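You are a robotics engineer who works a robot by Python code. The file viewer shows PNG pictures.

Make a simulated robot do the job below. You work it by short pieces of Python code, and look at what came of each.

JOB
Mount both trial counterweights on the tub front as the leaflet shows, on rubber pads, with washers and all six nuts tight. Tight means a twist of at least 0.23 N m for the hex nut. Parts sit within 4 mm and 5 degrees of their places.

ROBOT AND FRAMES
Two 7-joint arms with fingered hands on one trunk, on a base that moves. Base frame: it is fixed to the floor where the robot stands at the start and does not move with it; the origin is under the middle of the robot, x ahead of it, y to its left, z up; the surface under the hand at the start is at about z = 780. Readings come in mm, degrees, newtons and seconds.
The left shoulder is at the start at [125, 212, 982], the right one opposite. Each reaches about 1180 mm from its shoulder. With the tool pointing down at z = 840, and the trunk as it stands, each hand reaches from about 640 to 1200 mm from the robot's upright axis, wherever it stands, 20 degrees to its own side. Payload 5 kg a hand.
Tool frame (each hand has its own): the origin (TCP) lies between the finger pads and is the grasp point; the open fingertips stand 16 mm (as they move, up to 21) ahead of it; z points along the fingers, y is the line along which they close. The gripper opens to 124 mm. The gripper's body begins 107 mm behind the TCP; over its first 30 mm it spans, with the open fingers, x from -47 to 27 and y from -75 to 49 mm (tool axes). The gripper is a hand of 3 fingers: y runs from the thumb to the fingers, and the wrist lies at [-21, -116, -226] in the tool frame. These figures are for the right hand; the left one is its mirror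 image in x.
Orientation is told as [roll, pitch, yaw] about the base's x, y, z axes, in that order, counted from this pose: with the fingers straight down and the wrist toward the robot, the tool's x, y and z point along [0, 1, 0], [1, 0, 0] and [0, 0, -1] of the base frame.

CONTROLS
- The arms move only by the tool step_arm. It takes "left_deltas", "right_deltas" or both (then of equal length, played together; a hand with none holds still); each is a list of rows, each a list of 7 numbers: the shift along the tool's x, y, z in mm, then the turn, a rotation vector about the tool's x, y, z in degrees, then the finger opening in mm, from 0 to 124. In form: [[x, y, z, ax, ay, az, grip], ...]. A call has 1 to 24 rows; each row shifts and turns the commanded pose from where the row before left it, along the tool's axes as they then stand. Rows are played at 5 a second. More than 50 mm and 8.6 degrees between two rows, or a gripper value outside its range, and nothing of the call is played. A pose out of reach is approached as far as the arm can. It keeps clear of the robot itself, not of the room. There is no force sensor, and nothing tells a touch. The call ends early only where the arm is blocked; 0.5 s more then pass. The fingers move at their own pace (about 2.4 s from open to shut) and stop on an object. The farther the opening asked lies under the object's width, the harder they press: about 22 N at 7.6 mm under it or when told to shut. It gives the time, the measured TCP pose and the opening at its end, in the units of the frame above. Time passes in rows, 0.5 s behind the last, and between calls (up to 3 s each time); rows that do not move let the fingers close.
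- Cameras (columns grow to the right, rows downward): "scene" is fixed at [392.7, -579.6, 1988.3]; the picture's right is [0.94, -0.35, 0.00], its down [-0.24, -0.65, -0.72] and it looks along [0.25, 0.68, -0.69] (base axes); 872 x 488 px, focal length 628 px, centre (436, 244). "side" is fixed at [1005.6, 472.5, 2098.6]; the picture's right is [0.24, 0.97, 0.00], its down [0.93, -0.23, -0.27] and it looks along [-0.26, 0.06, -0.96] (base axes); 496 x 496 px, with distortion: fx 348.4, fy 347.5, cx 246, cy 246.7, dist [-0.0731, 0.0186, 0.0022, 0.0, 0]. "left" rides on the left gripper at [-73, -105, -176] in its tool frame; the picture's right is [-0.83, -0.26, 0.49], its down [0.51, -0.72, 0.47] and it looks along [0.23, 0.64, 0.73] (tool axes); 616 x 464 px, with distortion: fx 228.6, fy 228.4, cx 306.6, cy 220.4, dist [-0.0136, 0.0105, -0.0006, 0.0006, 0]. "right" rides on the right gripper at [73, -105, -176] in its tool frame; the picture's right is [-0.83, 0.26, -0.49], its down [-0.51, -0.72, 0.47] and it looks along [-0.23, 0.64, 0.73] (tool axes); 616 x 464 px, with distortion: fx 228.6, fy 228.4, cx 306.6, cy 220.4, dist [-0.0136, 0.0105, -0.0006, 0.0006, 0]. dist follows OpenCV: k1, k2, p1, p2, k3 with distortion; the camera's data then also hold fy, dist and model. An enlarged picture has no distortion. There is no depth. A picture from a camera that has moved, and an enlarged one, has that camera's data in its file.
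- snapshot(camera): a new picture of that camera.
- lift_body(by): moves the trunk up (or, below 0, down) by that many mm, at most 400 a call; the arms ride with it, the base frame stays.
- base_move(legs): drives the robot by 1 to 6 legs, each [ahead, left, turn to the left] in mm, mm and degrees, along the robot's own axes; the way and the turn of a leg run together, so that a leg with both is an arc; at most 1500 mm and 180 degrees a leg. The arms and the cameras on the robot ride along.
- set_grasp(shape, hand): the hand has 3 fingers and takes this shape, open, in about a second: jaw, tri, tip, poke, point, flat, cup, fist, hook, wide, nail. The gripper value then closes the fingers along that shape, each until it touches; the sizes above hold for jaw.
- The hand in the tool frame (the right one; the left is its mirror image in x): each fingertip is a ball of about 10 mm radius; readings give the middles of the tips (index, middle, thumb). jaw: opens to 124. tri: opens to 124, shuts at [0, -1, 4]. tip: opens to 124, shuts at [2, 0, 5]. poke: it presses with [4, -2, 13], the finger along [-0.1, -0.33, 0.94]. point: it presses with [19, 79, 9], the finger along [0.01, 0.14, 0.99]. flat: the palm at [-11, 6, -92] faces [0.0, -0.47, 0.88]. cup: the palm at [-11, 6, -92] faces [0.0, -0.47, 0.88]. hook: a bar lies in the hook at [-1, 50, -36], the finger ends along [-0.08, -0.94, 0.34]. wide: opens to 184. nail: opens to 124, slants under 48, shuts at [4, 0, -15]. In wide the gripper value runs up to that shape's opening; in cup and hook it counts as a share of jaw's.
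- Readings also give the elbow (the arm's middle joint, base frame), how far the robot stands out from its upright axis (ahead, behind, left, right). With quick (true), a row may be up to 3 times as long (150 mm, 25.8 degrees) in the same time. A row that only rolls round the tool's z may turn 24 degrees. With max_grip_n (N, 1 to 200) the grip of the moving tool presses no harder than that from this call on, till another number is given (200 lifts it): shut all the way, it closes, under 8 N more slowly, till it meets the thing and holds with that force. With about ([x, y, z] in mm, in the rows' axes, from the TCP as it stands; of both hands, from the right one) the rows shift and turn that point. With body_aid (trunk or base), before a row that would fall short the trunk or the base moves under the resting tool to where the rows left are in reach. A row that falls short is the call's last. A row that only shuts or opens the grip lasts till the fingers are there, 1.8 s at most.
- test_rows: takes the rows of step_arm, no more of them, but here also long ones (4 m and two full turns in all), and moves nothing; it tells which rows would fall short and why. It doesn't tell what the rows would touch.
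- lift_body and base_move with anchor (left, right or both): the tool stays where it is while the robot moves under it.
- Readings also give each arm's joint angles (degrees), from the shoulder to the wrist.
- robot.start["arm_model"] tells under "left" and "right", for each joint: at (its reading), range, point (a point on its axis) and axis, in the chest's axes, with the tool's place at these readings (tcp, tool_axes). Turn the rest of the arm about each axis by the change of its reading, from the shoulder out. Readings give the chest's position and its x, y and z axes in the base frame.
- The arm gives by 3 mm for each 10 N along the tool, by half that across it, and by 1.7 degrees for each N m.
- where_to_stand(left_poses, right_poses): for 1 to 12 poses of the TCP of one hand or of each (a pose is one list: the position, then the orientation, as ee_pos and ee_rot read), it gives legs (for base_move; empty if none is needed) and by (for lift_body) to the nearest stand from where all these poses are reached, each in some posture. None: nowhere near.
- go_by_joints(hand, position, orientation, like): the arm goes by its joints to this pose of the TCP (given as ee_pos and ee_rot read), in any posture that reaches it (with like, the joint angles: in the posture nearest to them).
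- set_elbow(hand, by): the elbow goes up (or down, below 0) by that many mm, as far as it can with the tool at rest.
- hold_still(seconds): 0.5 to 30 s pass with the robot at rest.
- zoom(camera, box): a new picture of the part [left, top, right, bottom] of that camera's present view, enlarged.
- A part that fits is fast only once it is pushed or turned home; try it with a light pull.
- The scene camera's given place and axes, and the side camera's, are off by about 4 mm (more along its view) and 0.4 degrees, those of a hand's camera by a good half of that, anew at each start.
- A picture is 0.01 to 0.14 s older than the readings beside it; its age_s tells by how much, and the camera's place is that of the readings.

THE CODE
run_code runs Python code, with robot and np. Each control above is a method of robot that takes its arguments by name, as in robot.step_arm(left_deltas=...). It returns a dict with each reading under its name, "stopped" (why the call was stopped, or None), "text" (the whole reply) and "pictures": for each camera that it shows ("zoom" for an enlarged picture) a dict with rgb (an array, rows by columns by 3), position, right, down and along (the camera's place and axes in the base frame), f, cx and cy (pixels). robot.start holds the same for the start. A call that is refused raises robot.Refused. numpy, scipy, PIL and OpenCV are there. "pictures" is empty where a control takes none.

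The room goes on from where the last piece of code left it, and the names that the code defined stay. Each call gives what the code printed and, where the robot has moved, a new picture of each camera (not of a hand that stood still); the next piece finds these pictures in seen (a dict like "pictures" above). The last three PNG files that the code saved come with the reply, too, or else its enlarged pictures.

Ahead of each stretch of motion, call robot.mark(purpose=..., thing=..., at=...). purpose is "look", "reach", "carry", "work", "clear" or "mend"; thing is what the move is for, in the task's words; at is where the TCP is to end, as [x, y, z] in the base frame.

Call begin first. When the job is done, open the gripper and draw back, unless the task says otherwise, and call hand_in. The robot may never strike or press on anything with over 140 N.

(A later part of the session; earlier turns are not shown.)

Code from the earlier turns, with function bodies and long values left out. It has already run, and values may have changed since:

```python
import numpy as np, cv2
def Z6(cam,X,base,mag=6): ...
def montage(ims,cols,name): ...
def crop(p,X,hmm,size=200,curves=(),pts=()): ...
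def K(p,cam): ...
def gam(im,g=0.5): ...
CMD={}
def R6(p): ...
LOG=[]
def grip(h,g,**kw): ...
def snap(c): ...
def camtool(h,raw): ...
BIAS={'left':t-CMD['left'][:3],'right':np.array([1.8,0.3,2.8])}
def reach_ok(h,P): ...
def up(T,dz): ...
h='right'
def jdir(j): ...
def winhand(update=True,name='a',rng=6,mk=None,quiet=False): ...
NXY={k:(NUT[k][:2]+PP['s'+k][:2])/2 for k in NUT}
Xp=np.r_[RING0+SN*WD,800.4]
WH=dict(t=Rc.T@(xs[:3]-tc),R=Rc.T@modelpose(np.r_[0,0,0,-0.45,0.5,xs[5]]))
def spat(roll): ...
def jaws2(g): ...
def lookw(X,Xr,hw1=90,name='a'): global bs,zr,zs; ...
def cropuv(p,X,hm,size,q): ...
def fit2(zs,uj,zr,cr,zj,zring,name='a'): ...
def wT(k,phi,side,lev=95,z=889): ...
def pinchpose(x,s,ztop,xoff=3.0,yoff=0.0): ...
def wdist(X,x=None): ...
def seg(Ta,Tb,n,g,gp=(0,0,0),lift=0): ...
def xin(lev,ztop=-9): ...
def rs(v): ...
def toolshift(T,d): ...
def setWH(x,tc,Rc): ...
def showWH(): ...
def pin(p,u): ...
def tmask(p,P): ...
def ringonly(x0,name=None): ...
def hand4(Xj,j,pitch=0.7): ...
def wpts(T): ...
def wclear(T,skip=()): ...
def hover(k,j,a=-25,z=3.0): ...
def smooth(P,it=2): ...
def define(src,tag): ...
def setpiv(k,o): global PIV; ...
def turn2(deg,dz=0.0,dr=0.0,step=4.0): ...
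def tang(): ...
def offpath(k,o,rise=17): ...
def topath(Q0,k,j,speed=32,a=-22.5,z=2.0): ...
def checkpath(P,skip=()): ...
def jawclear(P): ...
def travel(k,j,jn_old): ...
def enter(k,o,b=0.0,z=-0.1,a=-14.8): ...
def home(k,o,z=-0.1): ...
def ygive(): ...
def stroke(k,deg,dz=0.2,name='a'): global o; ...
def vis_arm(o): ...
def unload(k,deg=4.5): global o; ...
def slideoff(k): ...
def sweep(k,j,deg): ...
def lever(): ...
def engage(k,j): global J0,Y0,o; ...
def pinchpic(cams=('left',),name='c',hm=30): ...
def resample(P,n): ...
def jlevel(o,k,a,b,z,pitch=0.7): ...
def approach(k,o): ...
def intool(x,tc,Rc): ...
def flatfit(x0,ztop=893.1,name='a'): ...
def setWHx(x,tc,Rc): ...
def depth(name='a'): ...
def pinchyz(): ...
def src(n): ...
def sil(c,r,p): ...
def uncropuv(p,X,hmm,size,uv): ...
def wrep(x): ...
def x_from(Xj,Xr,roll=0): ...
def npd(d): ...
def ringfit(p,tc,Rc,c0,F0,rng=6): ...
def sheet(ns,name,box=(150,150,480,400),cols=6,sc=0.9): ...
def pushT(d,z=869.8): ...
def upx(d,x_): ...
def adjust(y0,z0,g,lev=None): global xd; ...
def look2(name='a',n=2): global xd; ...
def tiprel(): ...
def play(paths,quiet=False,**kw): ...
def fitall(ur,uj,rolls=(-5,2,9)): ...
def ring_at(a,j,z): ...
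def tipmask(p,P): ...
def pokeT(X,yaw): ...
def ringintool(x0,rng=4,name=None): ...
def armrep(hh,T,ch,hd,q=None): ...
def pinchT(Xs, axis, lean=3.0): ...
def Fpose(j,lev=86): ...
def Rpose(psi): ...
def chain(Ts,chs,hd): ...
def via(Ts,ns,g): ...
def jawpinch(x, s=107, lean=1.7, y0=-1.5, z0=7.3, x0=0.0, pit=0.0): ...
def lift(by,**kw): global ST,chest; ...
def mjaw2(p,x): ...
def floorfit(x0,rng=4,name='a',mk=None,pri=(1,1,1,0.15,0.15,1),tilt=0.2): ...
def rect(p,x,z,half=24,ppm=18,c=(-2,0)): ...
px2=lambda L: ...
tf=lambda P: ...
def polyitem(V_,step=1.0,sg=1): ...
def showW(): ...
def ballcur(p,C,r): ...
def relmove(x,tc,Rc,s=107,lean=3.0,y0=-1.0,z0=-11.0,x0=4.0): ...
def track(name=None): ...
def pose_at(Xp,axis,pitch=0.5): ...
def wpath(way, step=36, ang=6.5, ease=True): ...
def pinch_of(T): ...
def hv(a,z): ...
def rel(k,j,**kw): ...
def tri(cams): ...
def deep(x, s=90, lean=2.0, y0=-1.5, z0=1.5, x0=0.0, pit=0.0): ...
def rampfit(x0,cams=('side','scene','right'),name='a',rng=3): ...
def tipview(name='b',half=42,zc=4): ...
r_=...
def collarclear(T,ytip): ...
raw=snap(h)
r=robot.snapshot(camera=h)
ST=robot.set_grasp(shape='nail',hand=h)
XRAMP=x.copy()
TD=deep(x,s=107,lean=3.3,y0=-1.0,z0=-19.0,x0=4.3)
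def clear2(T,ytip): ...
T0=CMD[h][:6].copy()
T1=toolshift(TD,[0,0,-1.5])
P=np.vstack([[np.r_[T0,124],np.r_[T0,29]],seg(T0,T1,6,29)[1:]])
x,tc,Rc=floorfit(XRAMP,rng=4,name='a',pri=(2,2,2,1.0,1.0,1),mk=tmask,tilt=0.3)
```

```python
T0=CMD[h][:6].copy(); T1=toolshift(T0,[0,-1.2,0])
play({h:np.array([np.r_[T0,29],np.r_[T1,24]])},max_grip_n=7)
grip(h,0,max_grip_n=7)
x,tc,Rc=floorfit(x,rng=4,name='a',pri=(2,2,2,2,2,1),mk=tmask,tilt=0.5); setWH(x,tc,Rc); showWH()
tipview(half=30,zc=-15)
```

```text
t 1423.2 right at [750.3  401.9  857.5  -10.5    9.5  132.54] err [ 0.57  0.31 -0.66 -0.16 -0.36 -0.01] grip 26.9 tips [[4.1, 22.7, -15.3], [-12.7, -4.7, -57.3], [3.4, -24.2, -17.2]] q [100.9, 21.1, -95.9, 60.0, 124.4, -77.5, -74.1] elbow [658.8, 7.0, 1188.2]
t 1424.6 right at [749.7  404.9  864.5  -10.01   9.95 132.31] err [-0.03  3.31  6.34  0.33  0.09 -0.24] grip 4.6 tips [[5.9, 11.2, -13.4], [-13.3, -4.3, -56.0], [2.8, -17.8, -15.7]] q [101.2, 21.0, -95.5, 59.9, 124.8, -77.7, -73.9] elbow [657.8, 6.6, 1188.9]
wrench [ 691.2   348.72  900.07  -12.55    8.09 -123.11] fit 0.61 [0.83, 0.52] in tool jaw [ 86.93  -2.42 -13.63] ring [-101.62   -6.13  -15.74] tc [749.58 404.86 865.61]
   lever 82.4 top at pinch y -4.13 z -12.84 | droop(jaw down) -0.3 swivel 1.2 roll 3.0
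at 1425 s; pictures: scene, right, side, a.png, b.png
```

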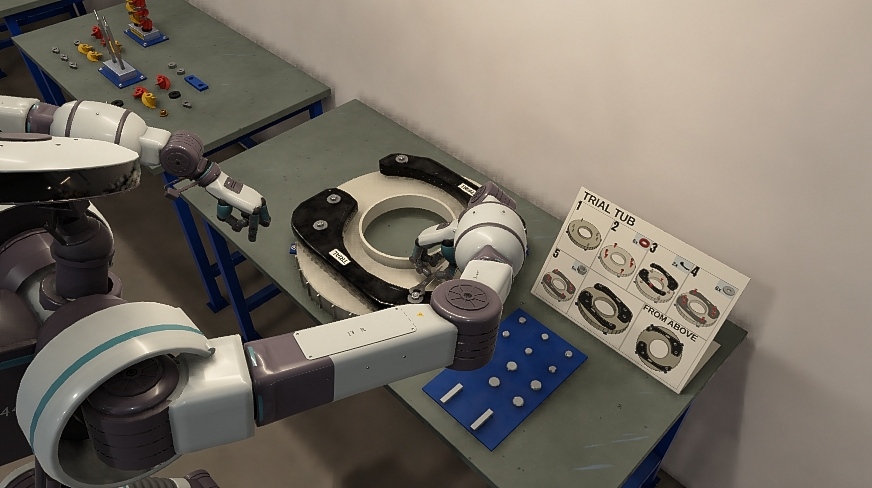

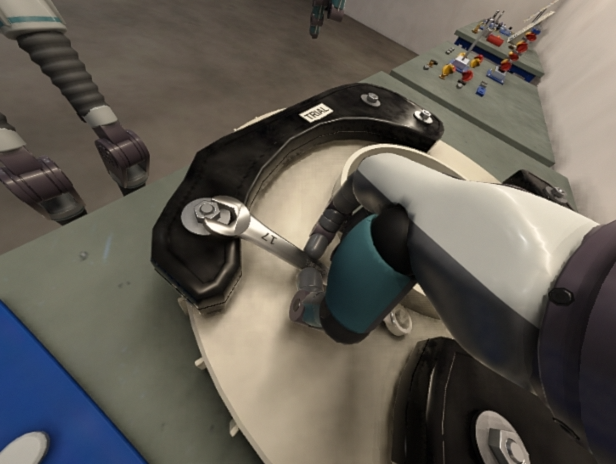

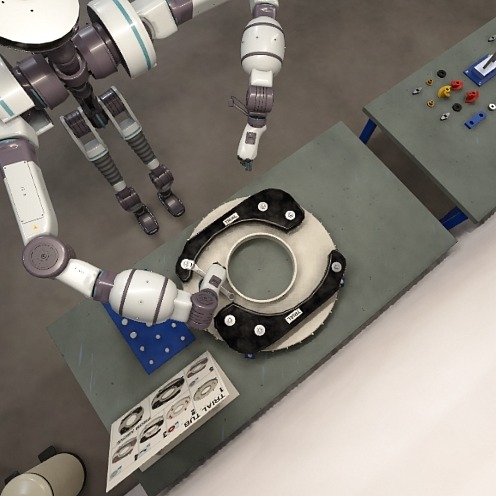

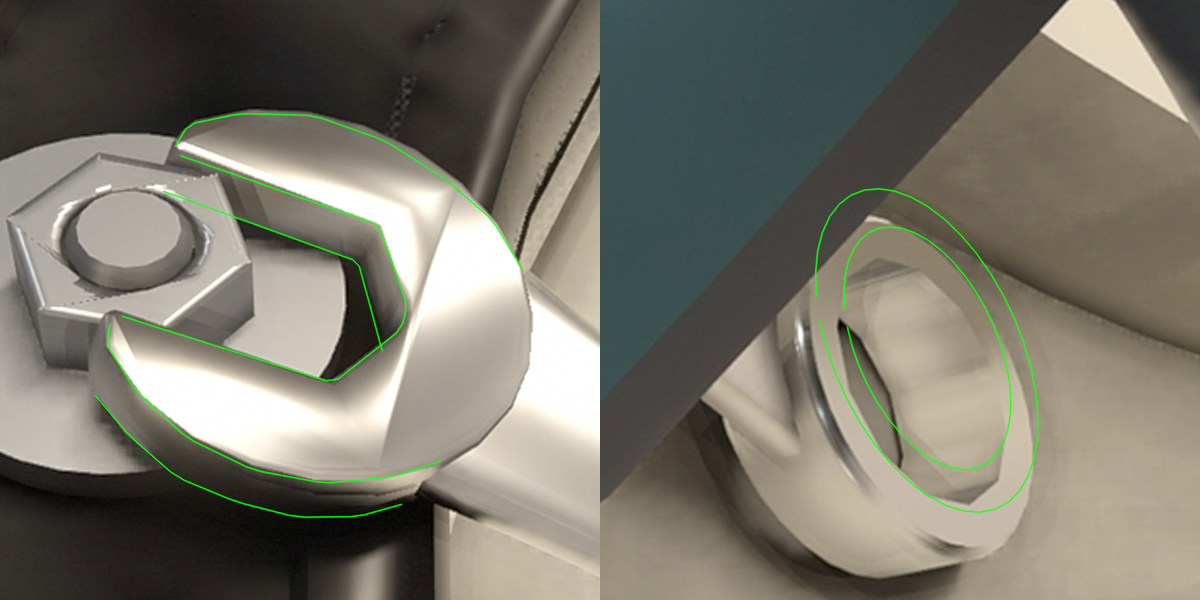

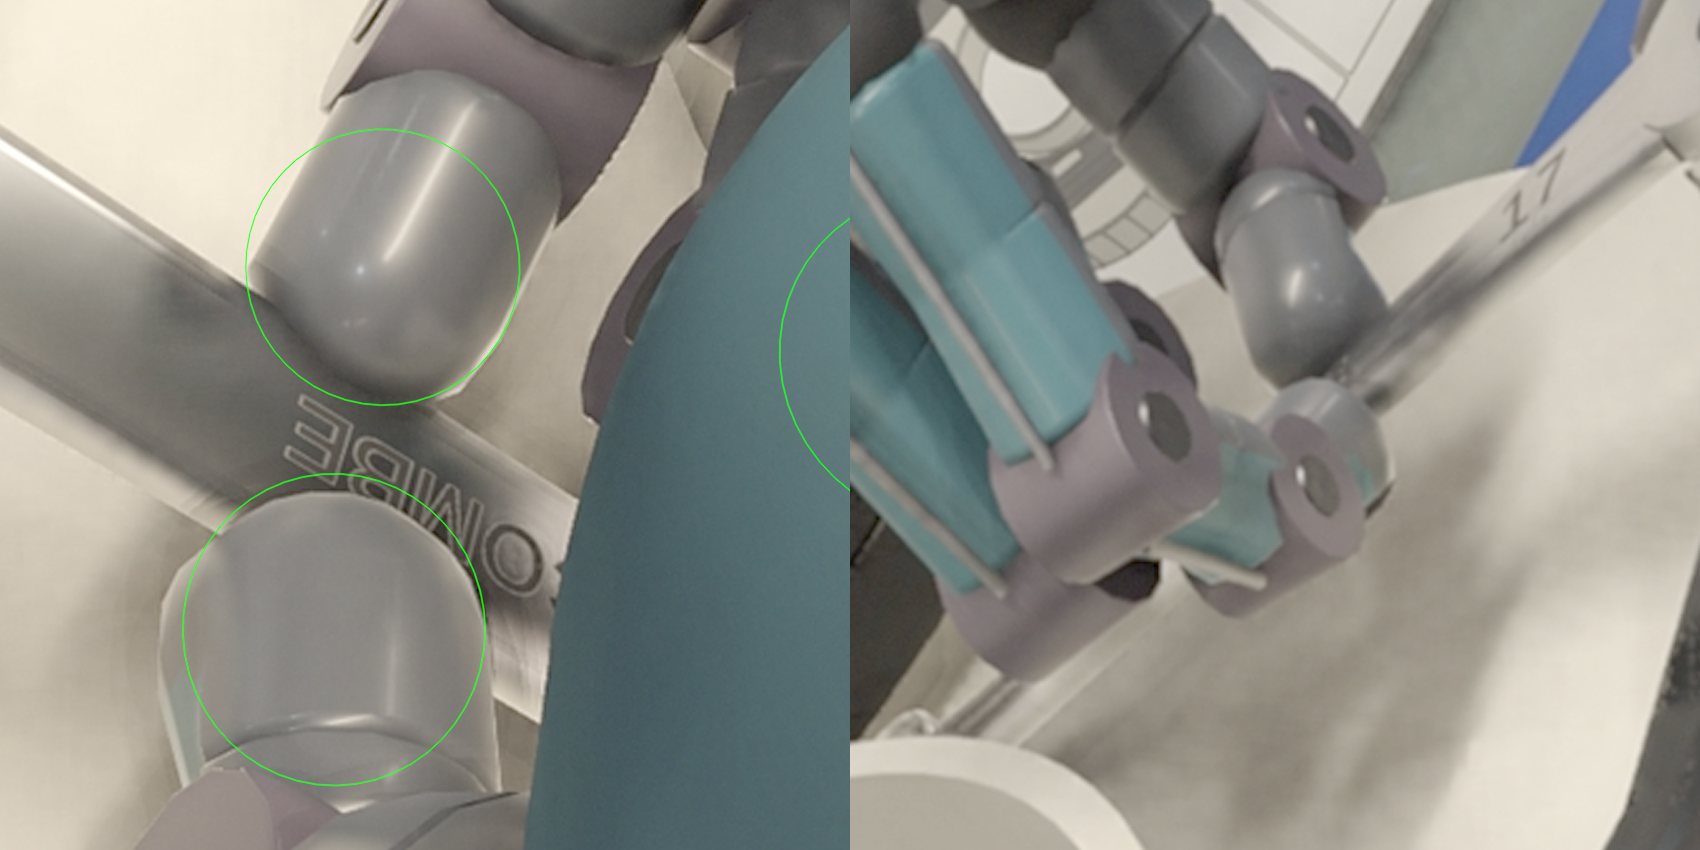

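```python
T0=CMD[h][:6].copy()
play({h:np.array([np.r_[T0,0],np.r_[up(T0,1.0),10],np.r_[up(T0,1.5),10],np.r_[up(T0,1.5),10]])},max_grip_n=9)
x,tc,Rc=floorfit(x,rng=6,name='a',pri=(2,2,2,2,2,1),mk=tmask,tilt=0.5); setWH(x,tc,Rc); showWH()
tipview(half=30,zc=-15)
```

```text
t 1425.7 right at [749.   401.1  858.   -10.31   9.95 132.39] err [-0.73 -0.49 -1.66  0.03  0.09 -0.16] grip 11.6 tips [[5.1, 15.9, -15.9], [-12.6, -3.5, -57.4], [3.5, -16.3, -16.9]] q [100.9, 21.3, -95.6, 60.2, 124.6, -77.6, -74.0] elbow [658.4, 4.5, 1188.8]
wrench [ 688.4   344.11  897.76  -13.04    8.03 -122.89] fit 0.74 [0.78, 0.78] in tool jaw [ 88.14  -0.8  -18.11] ring [-100.42   -4.14  -19.75] tc [747.88 399.02 858.47]
   lever 83.7 top at pinch y -2.38 z -17.11 | droop(jaw down) -0.4 swivel 1.1 roll 3.3
at 1426 s; pictures: scene, right, side, a.png, b.png
```

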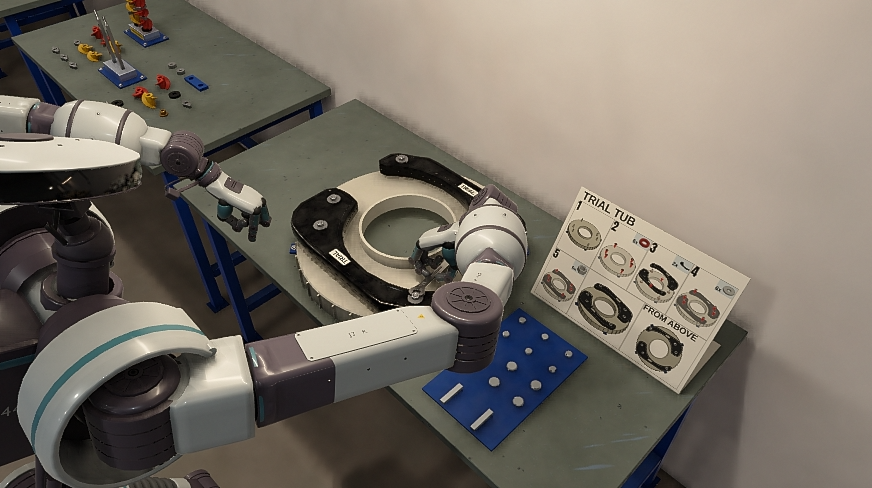

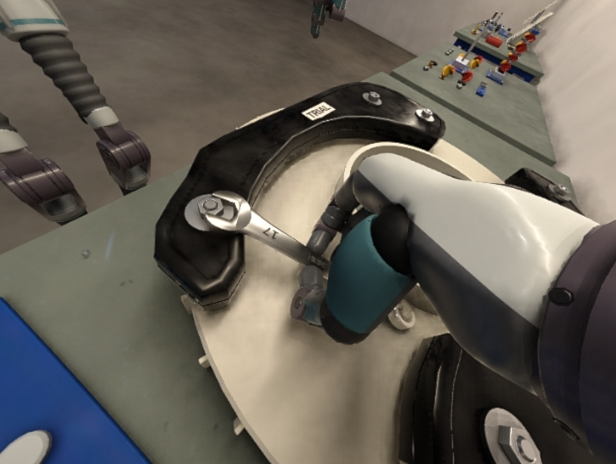

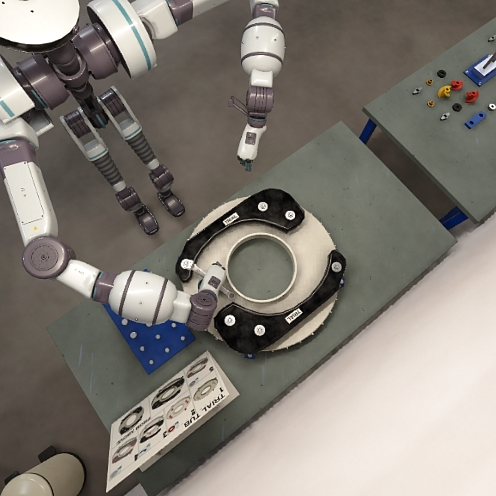

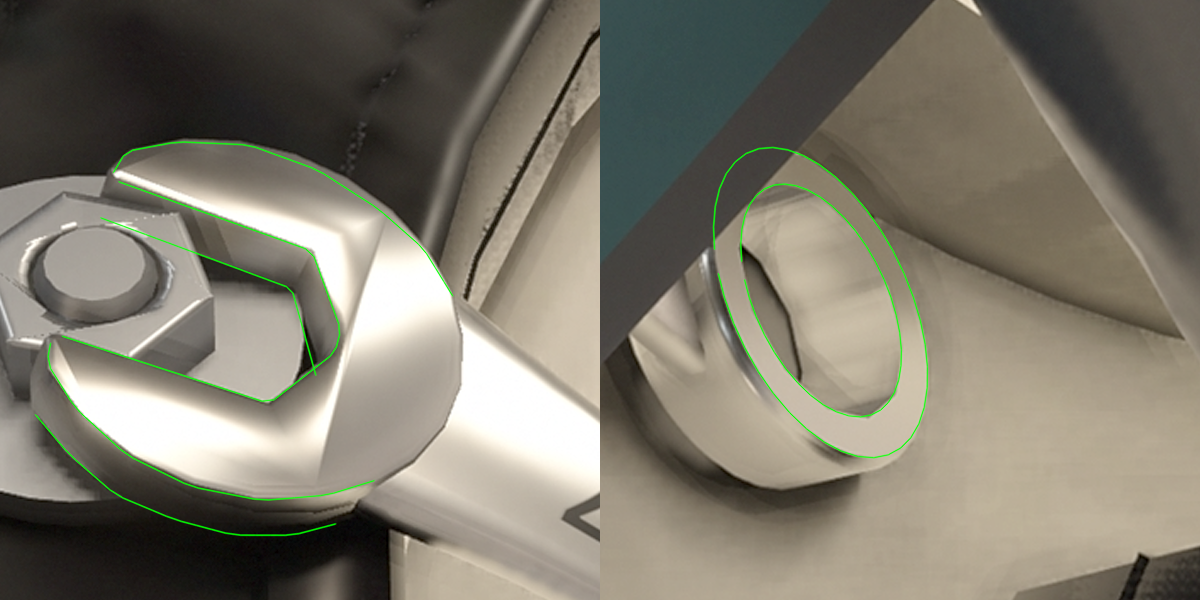

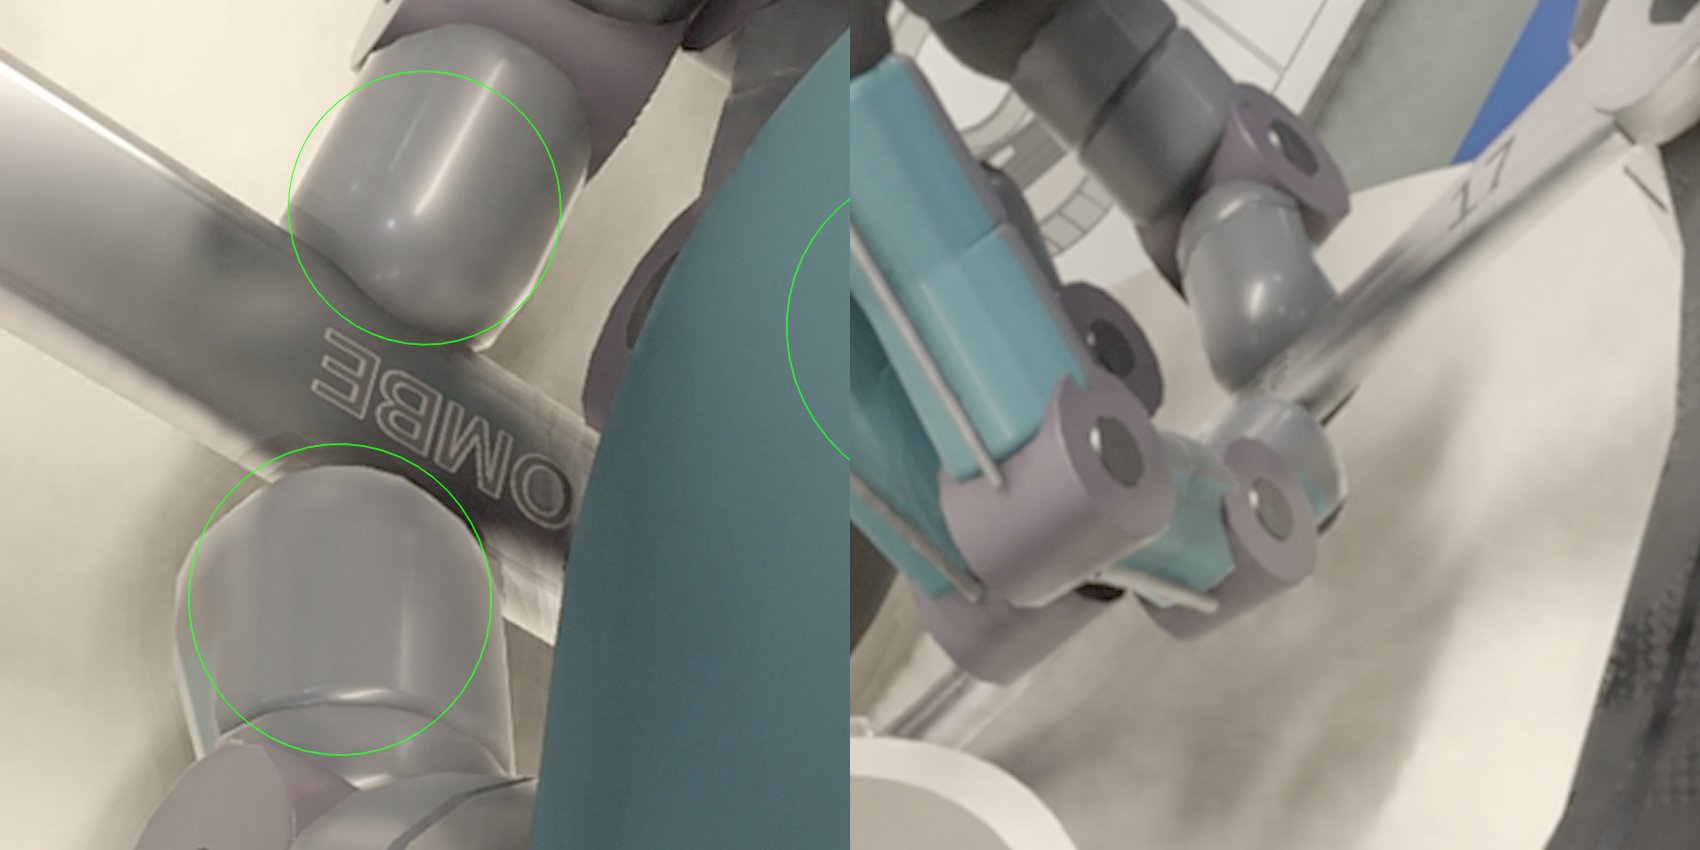

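```python
GFIX=10; LEV=83.5
xa,tc_,Rc_=rampfit(x,cams=('side','scene'),name=None,rng=3)
r_=xa[:3]-np.r_[NXY['F'],899.3]; print('a %.2f b %.2f z %.2f'%(r_@jdir(235.2),r_@jdir(325.2),r_[2]))
T0=CMD[h][:6].copy(); Xp=T0[:3]+BIAS[h]+R6(T0)@WH['t']
T1=hand4(Xp+[0,0,1.3],235.6,pitch=0.0); print(T0,T1)
PLV=seg(T0,T1,7,10,gp=WH['t']); reach_ok(h,PLV)
robot.mark(purpose='work',thing='wrench on hex nut',at=[float(v) for v in T1[:3].round(0)])
play({h:PLV[:4]})
x,V_,tc,Rc=winhand(rng=5,name='a'); showWH(); print(x.round(2))
```

```text
side jaw 0.89 [ 0.6  2.2 -0.4]
   side ring 0.97 [ 0.5  1.8 -0.1]
   scene jaw 0.8 [-0.3  1.2  0.9]
   scene ring 0.29 [-2.7 -0.9 -1.8]
Traceback (most recent call last):
  File "code569", line 2, in <module>
    xa,tc_,Rc_=rampfit(x,cams=('side','scene'),name=None,rng=3)
               ~~~~~~~^^^^^^^^^^^^^^^^^^^^^^^^^^^^^^^^^^^^^^^^^
  File "code557", line 19, in rampfit
    y,fr,info=efit(keep,y1,ws=(1.2,0.8,0.5),prior=(1,1,1,3,1),posef=posef); t,R=posef(y); x=R2x(t,R,y[4]+JOFF); tc,Rc=camtool(h,raw)
                                                                                                                      ~~~~~~~^^^^^^^
  File "code24", line 14, in camtool
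    t,Rm=mount(h); R=camR(raw).T@Rm
                     ~~~~^^^^^
TypeError: 'NoneType' object is not subscriptable
at 1426 s; pictures: 5503_zoom.png, 5505_zoom.png, 5506_zoom.png
```

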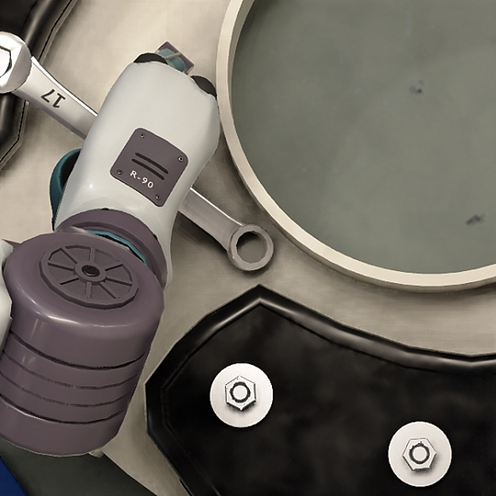

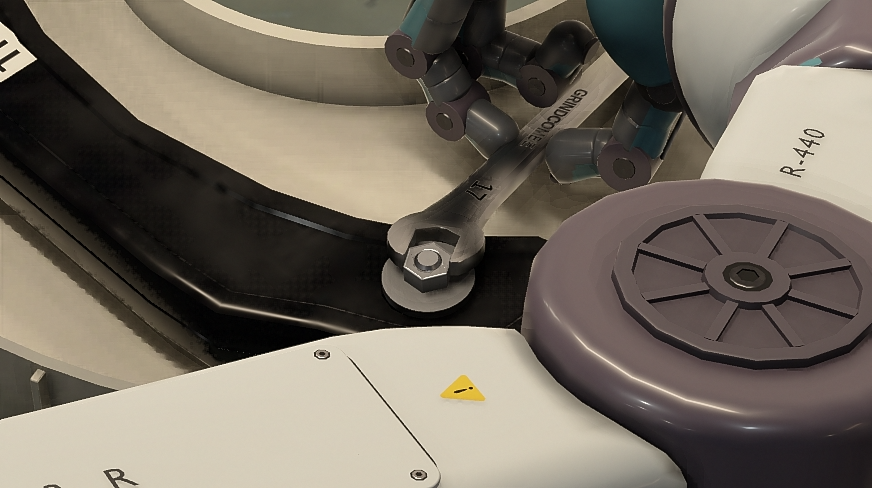

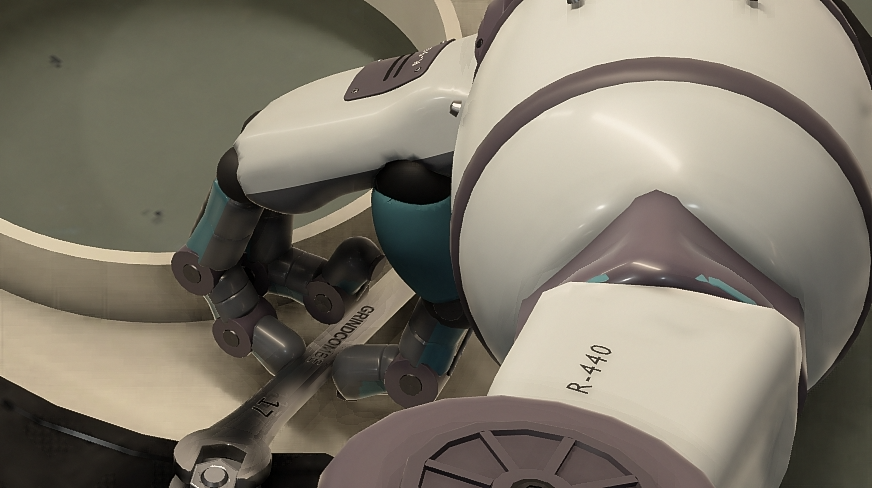

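```python
Xc=CMD[h][:3]+R6(CMD[h][:6])@[4,0,-15]
im0=gam(crop(K(Z6('scene',Xc,K(snap('scene'),'scene'),6),'scene'),Xc,35,700,[])[0],0.6)
T0=CMD[h][:6].copy(); Xp=T0[:3]+BIAS[h]+R6(T0)@WH['t']; print(Xp, x[:3])
T1=hand4(Xp+[0,0,0.6],235.6,pitch=0.0); print(T0,T1)
PLV=seg(T0,T1,7,10,gp=WH['t']); reach_ok(h,PLV)
robot.mark(purpose='work',thing='wrench on hex nut',at=[float(v) for v in T1[:3].round(0)])
play({h:PLV[:4]})
x,V_,tc,Rc=winhand(rng=5,name='a'); showWH(); print(x.round(2))
Xc=CMD[h][:3]+R6(CMD[h][:6])@[4,0,-15]
montage([im0,gam(crop(K(Z6('scene',Xc,K(snap('scene'),'scene'),6),'scene'),Xc,35,700,[])[0],0.6)],2,'b')
```

```text
[689.7  346.91 899.42] [688.4  344.11 897.76]
[749.73 401.59 859.66 -10.34   9.86 132.55] [755.36 406.31 882.22   2.75   1.8  131.37]
t 1426.8 right at [751.1  404.8  868.9   -5.2    6.35 132.13] err [-1.29  0.67  0.28 -0.22 -0.26  0.06] grip 10.4 tips [[5.2, 16.2, -14.0], [-12.6, -4.2, -62.9], [3.5, -16.3, -16.9]] q [100.9, 24.7, -94.0, 66.1, 122.8, -72.2, -74.5] elbow [659.3, -24.4, 1189.9]
in hand: jaw [ 86.59  -3.45 -21.49] ring [-101.98   -0.5   -22.85] turn [ 5.93  0.1  -1.86] fit 0.46 [0.71, 0.31] t 1426.8
   lever 83.7 top at pinch y -2.38 z -17.11 | droop(jaw down) -0.4 swivel 1.1 roll 3.3
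[ 691.69  346.53  902.8   -12.31    0.43 -121.1 ]
at 1427 s; pictures: scene, right, side, a.png, b.png
```

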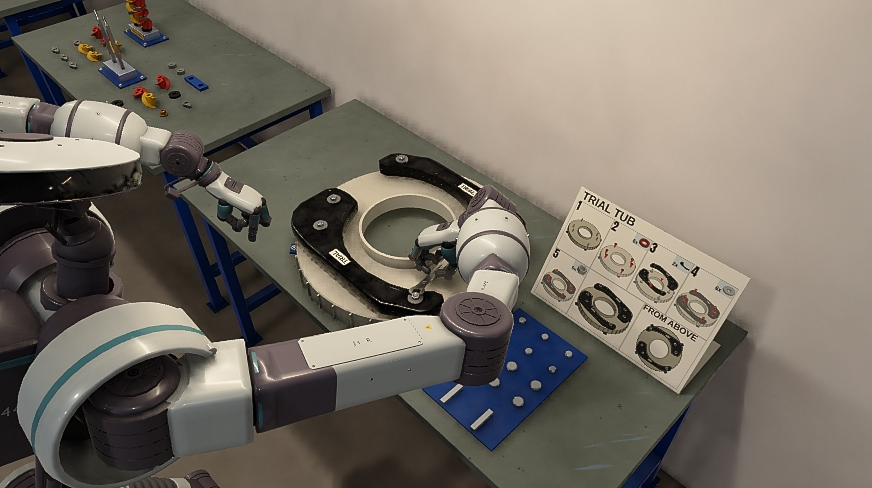

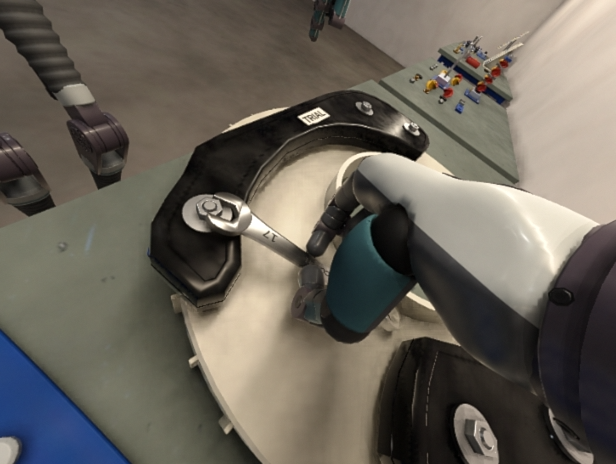

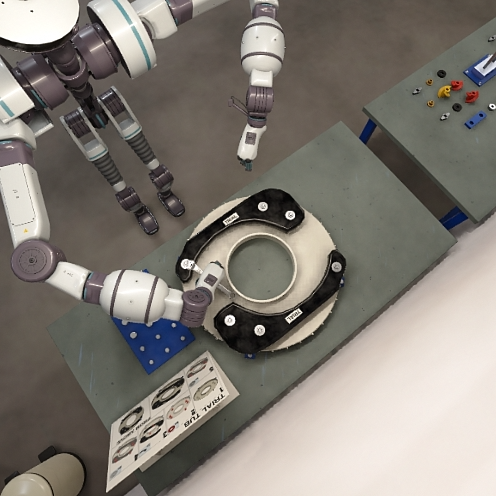

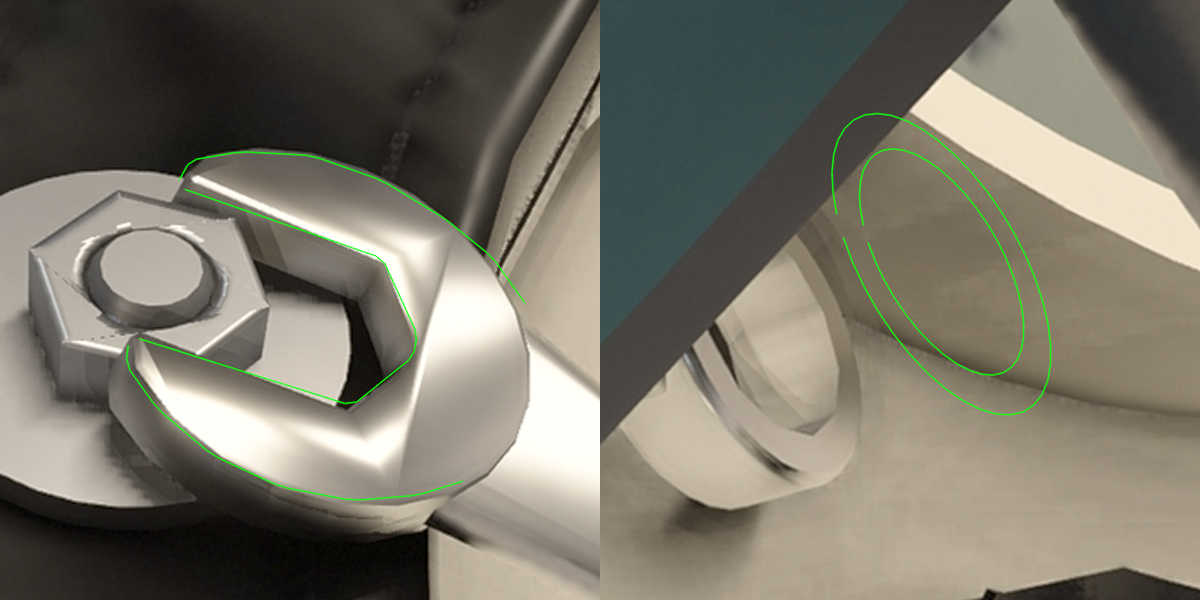

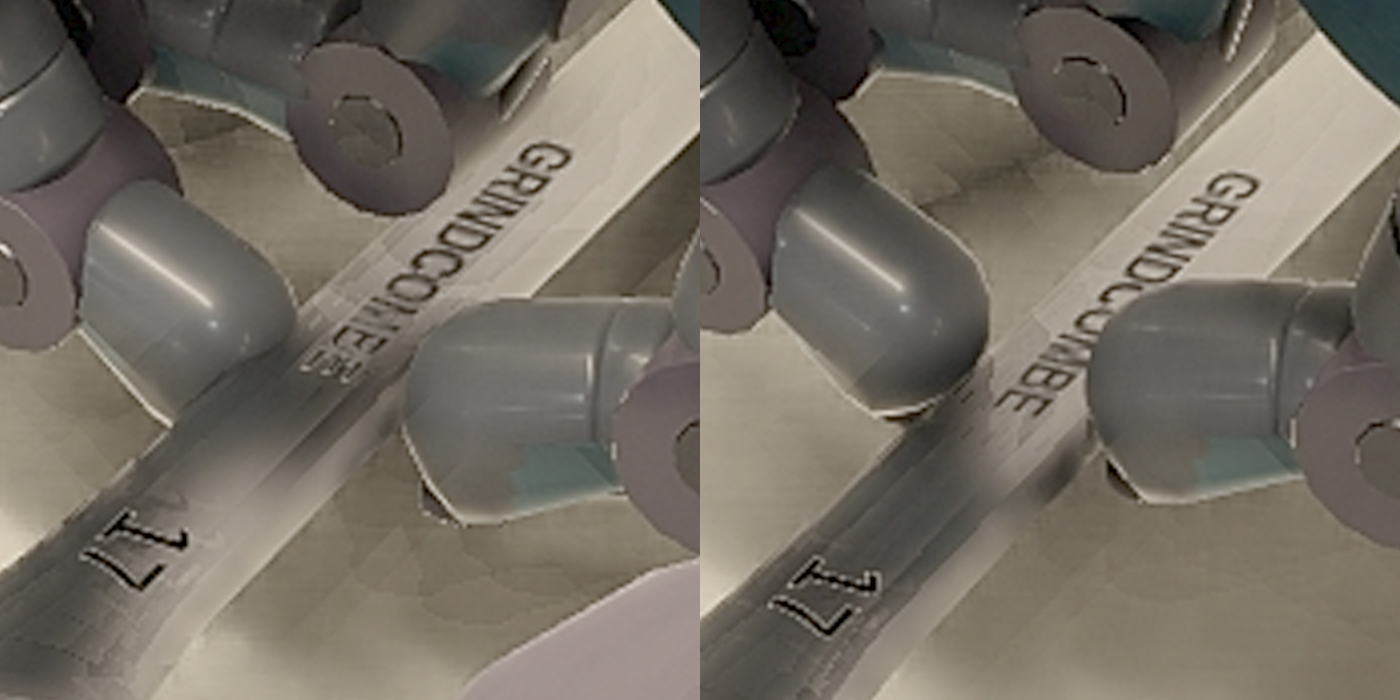

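```python
GFIX=None
robot.mark(purpose='mend',thing='wrench',at=[float(v) for v in PLV[0,:3].round(0)])
Pb=PLV[3::-1].copy(); Pb[:,6]=[10,19,19,19]; Pb[-1,2]-=1.5; Pb[-2,2]-=0.7
play({h:Pb},max_grip_n=9)
x0=XRAMP.copy(); x0[:2]=[689.0,346.0]; x0[2]=897.5; x0[5]=-122.9
x,tc,Rc=floorfit(x0,rng=6,name='a',pri=(2,2,2,2,2,1),mk=tmask,tilt=0.5); setWH(x,tc,Rc); showWH()
def sview(name='b',half=35):
    Xc=CMD[h][:3]+R6(CMD[h][:6])@[4,0,-15]; raw=snap(h); tc,Rc=camtool(h,raw); tips=np.array(ST[h+'_fingertips']); p1=K(Z6(h,Xc,K(raw,h),5),h)
    montage([gam(crop(p1,Xc,30,700,[])[0],0.5),gam(crop(K(Z6('scene',Xc,K(snap('scene'),'scene'),6),'scene'),Xc,half,700,[])[0],0.6)],2,name)
sview()
```

```text
t 1427.9 right at [749.8  401.6  858.7  -10.26  10.   132.5 ] err [ 0.07  0.01  0.54  0.08  0.14 -0.05] grip 18.0 tips [[5.2, 20.7, -13.9], [-12.6, -4.2, -62.9], [1.9, -20.0, -15.7]] q [101.2, 21.1, -96.0, 60.0, 125.1, -77.4, -74.2] elbow [655.9, 8.6, 1188.5]
wrench [ 688.45  347.52  896.57  -13.02    7.85 -122.68] fit 0.74 [0.84, 0.78] in tool jaw [ 87.84  -1.39 -18.02] ring [-100.72   -4.02  -20.25] tc [747.28 402.71 857.37]
   lever 83.4 top at pinch y -2.66 z -17.29 | droop(jaw down) -0.2 swivel 0.9 roll 3.5
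at 1428 s; pictures: scene, right, side, a.png, b.png
```

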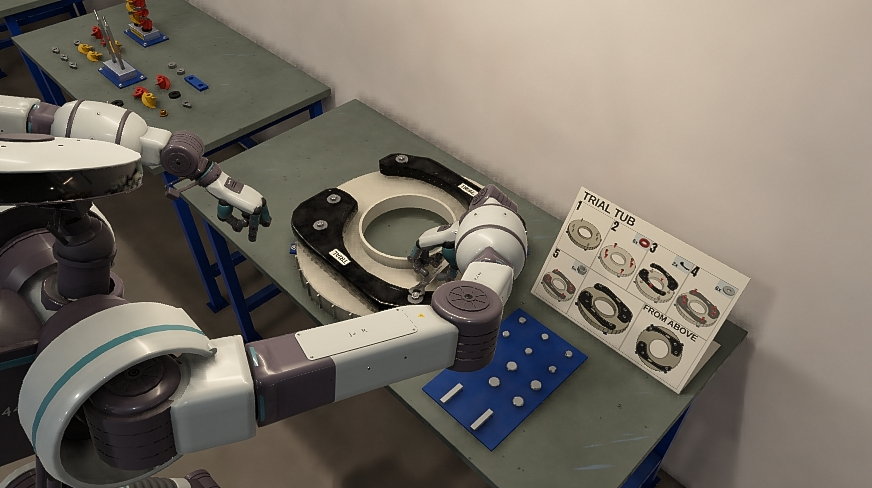

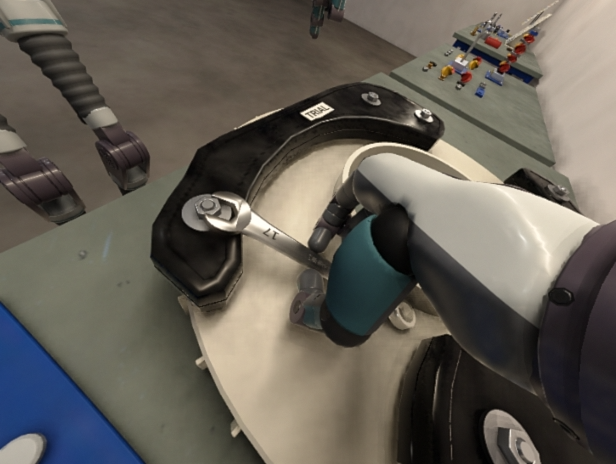

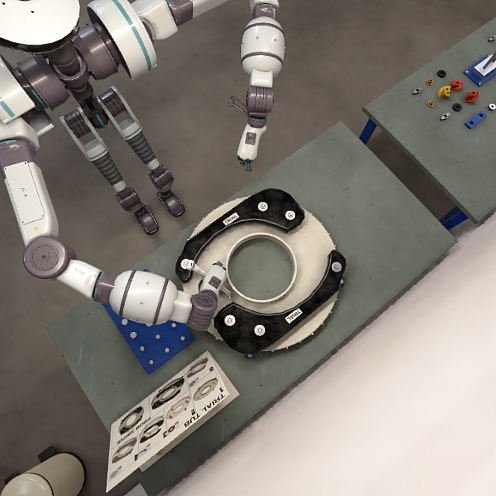

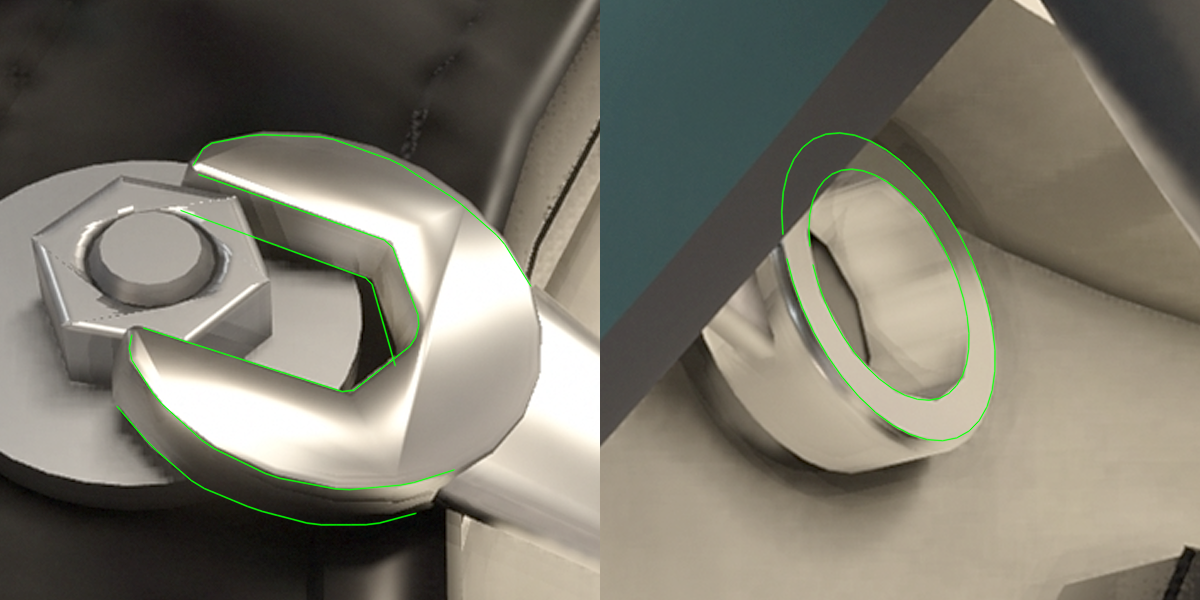

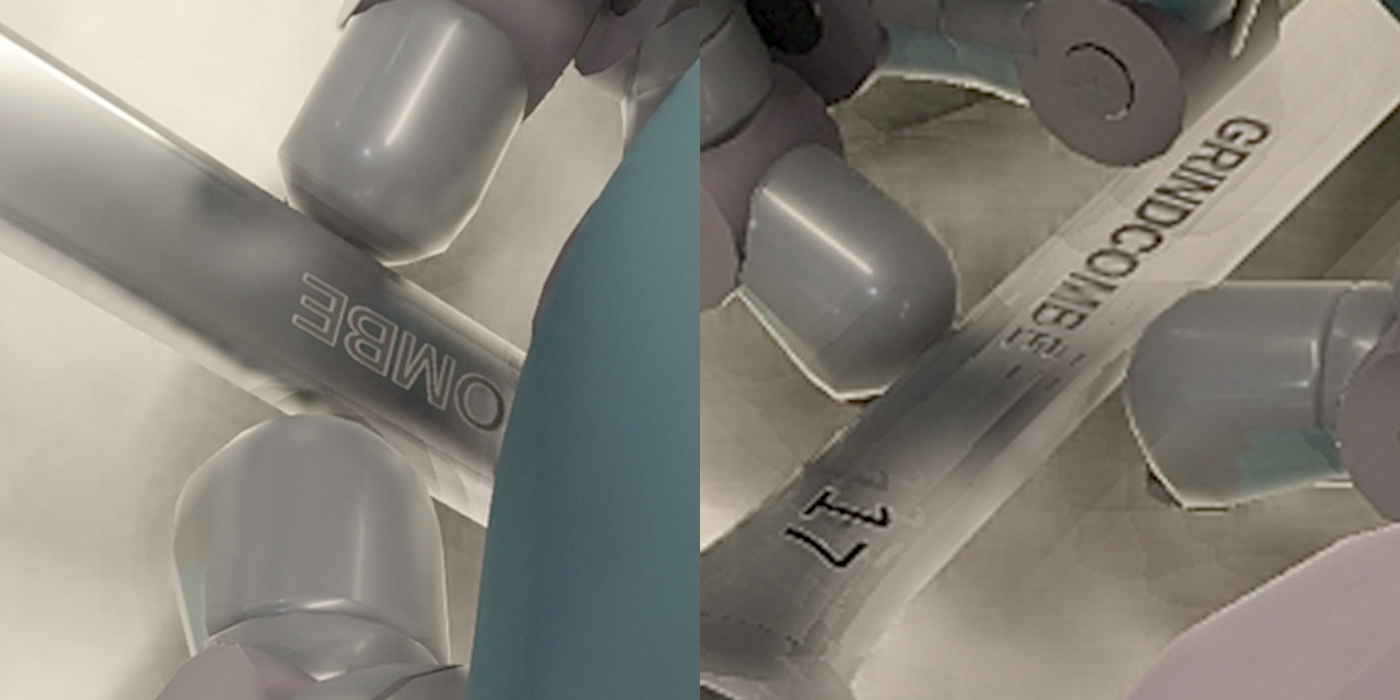

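```python
robot.mark(purpose='reach',thing='wrench',at=[float(v) for v in toolshift(CMD[h],[0,-1,5])[:3].round(0)])
T0=CMD[h][:6].copy(); T1=toolshift(T0,[0,-1.3,5.2]); print(clear2(T1,22))
play({h:np.array([np.r_[T0,19],np.r_[toolshift(T0,[0,-1.3,1.5]),22],np.r_[T1,22]])},max_grip_n=9)
x,tc,Rc=floorfit(x,rng=4,name=None,pri=(2,2,2,2,2,1),mk=tmask,tilt=0.5); setWH(x,tc,Rc); showWH()
assert -24.2<depthz()<-21.6
grip(h,11,max_grip_n=9)
x,tc,Rc=floorfit(x,rng=5,name='a',pri=(2,2,2,2,2,1),mk=tmask,tilt=0.5); setWH(x,tc,Rc); showWH()
sview()
```

```text
19.6
t 1428.8 right at [748.7  399.1  852.3  -10.12   9.99 132.51] err [-1.03 -0.61 -0.85  0.22  0.13 -0.04] grip 21.7 tips [[5.2, 20.7, -13.9], [-12.5, -4.1, -57.0], [2.6, -21.6, -16.1]] q [100.7, 21.3, -95.9, 60.1, 124.7, -77.2, -74.4] elbow [655.3, 1.5, 1183.9]
wrench [ 689.21  348.05  897.64  -12.94    7.95 -122.68] fit 0.73 [0.85, 0.79] in tool jaw [ 87.71   0.27 -24.22] ring [-100.86   -2.33  -26.27] tc [748.   400.87 852.54]
   lever 83.2 top at pinch y -0.98 z -23.40 | droop(jaw down) -0.3 swivel 0.8 roll 3.4
t 1430.1 right at [748.7  399.2  852.4  -10.12   9.99 132.51] err [-1.03 -0.51 -0.75  0.22  0.13 -0.04] grip 12.4 tips [[5.9, 14.6, -14.1], [-12.5, -4.1, -57.0], [2.5, -18.7, -16.1]] q [100.7, 21.3, -96.0, 60.1, 124.8, -77.2, -74.4] elbow [655.3, 1.5, 1183.9]
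wrench [ 690.05  347.69  898.04  -12.9     8.18 -123.22] fit 0.75 [0.85, 0.85] in tool jaw [ 87.49  -0.63 -24.57] ring [-101.05   -4.85  -26.3 ] tc [748.03 400.91 852.61]
   lever 83.0 top at pinch y -2.59 z -23.61 | droop(jaw down) -0.4 swivel 1.3 roll 3.3
at 1430 s; pictures: scene, right, side, a.png, b.png
```

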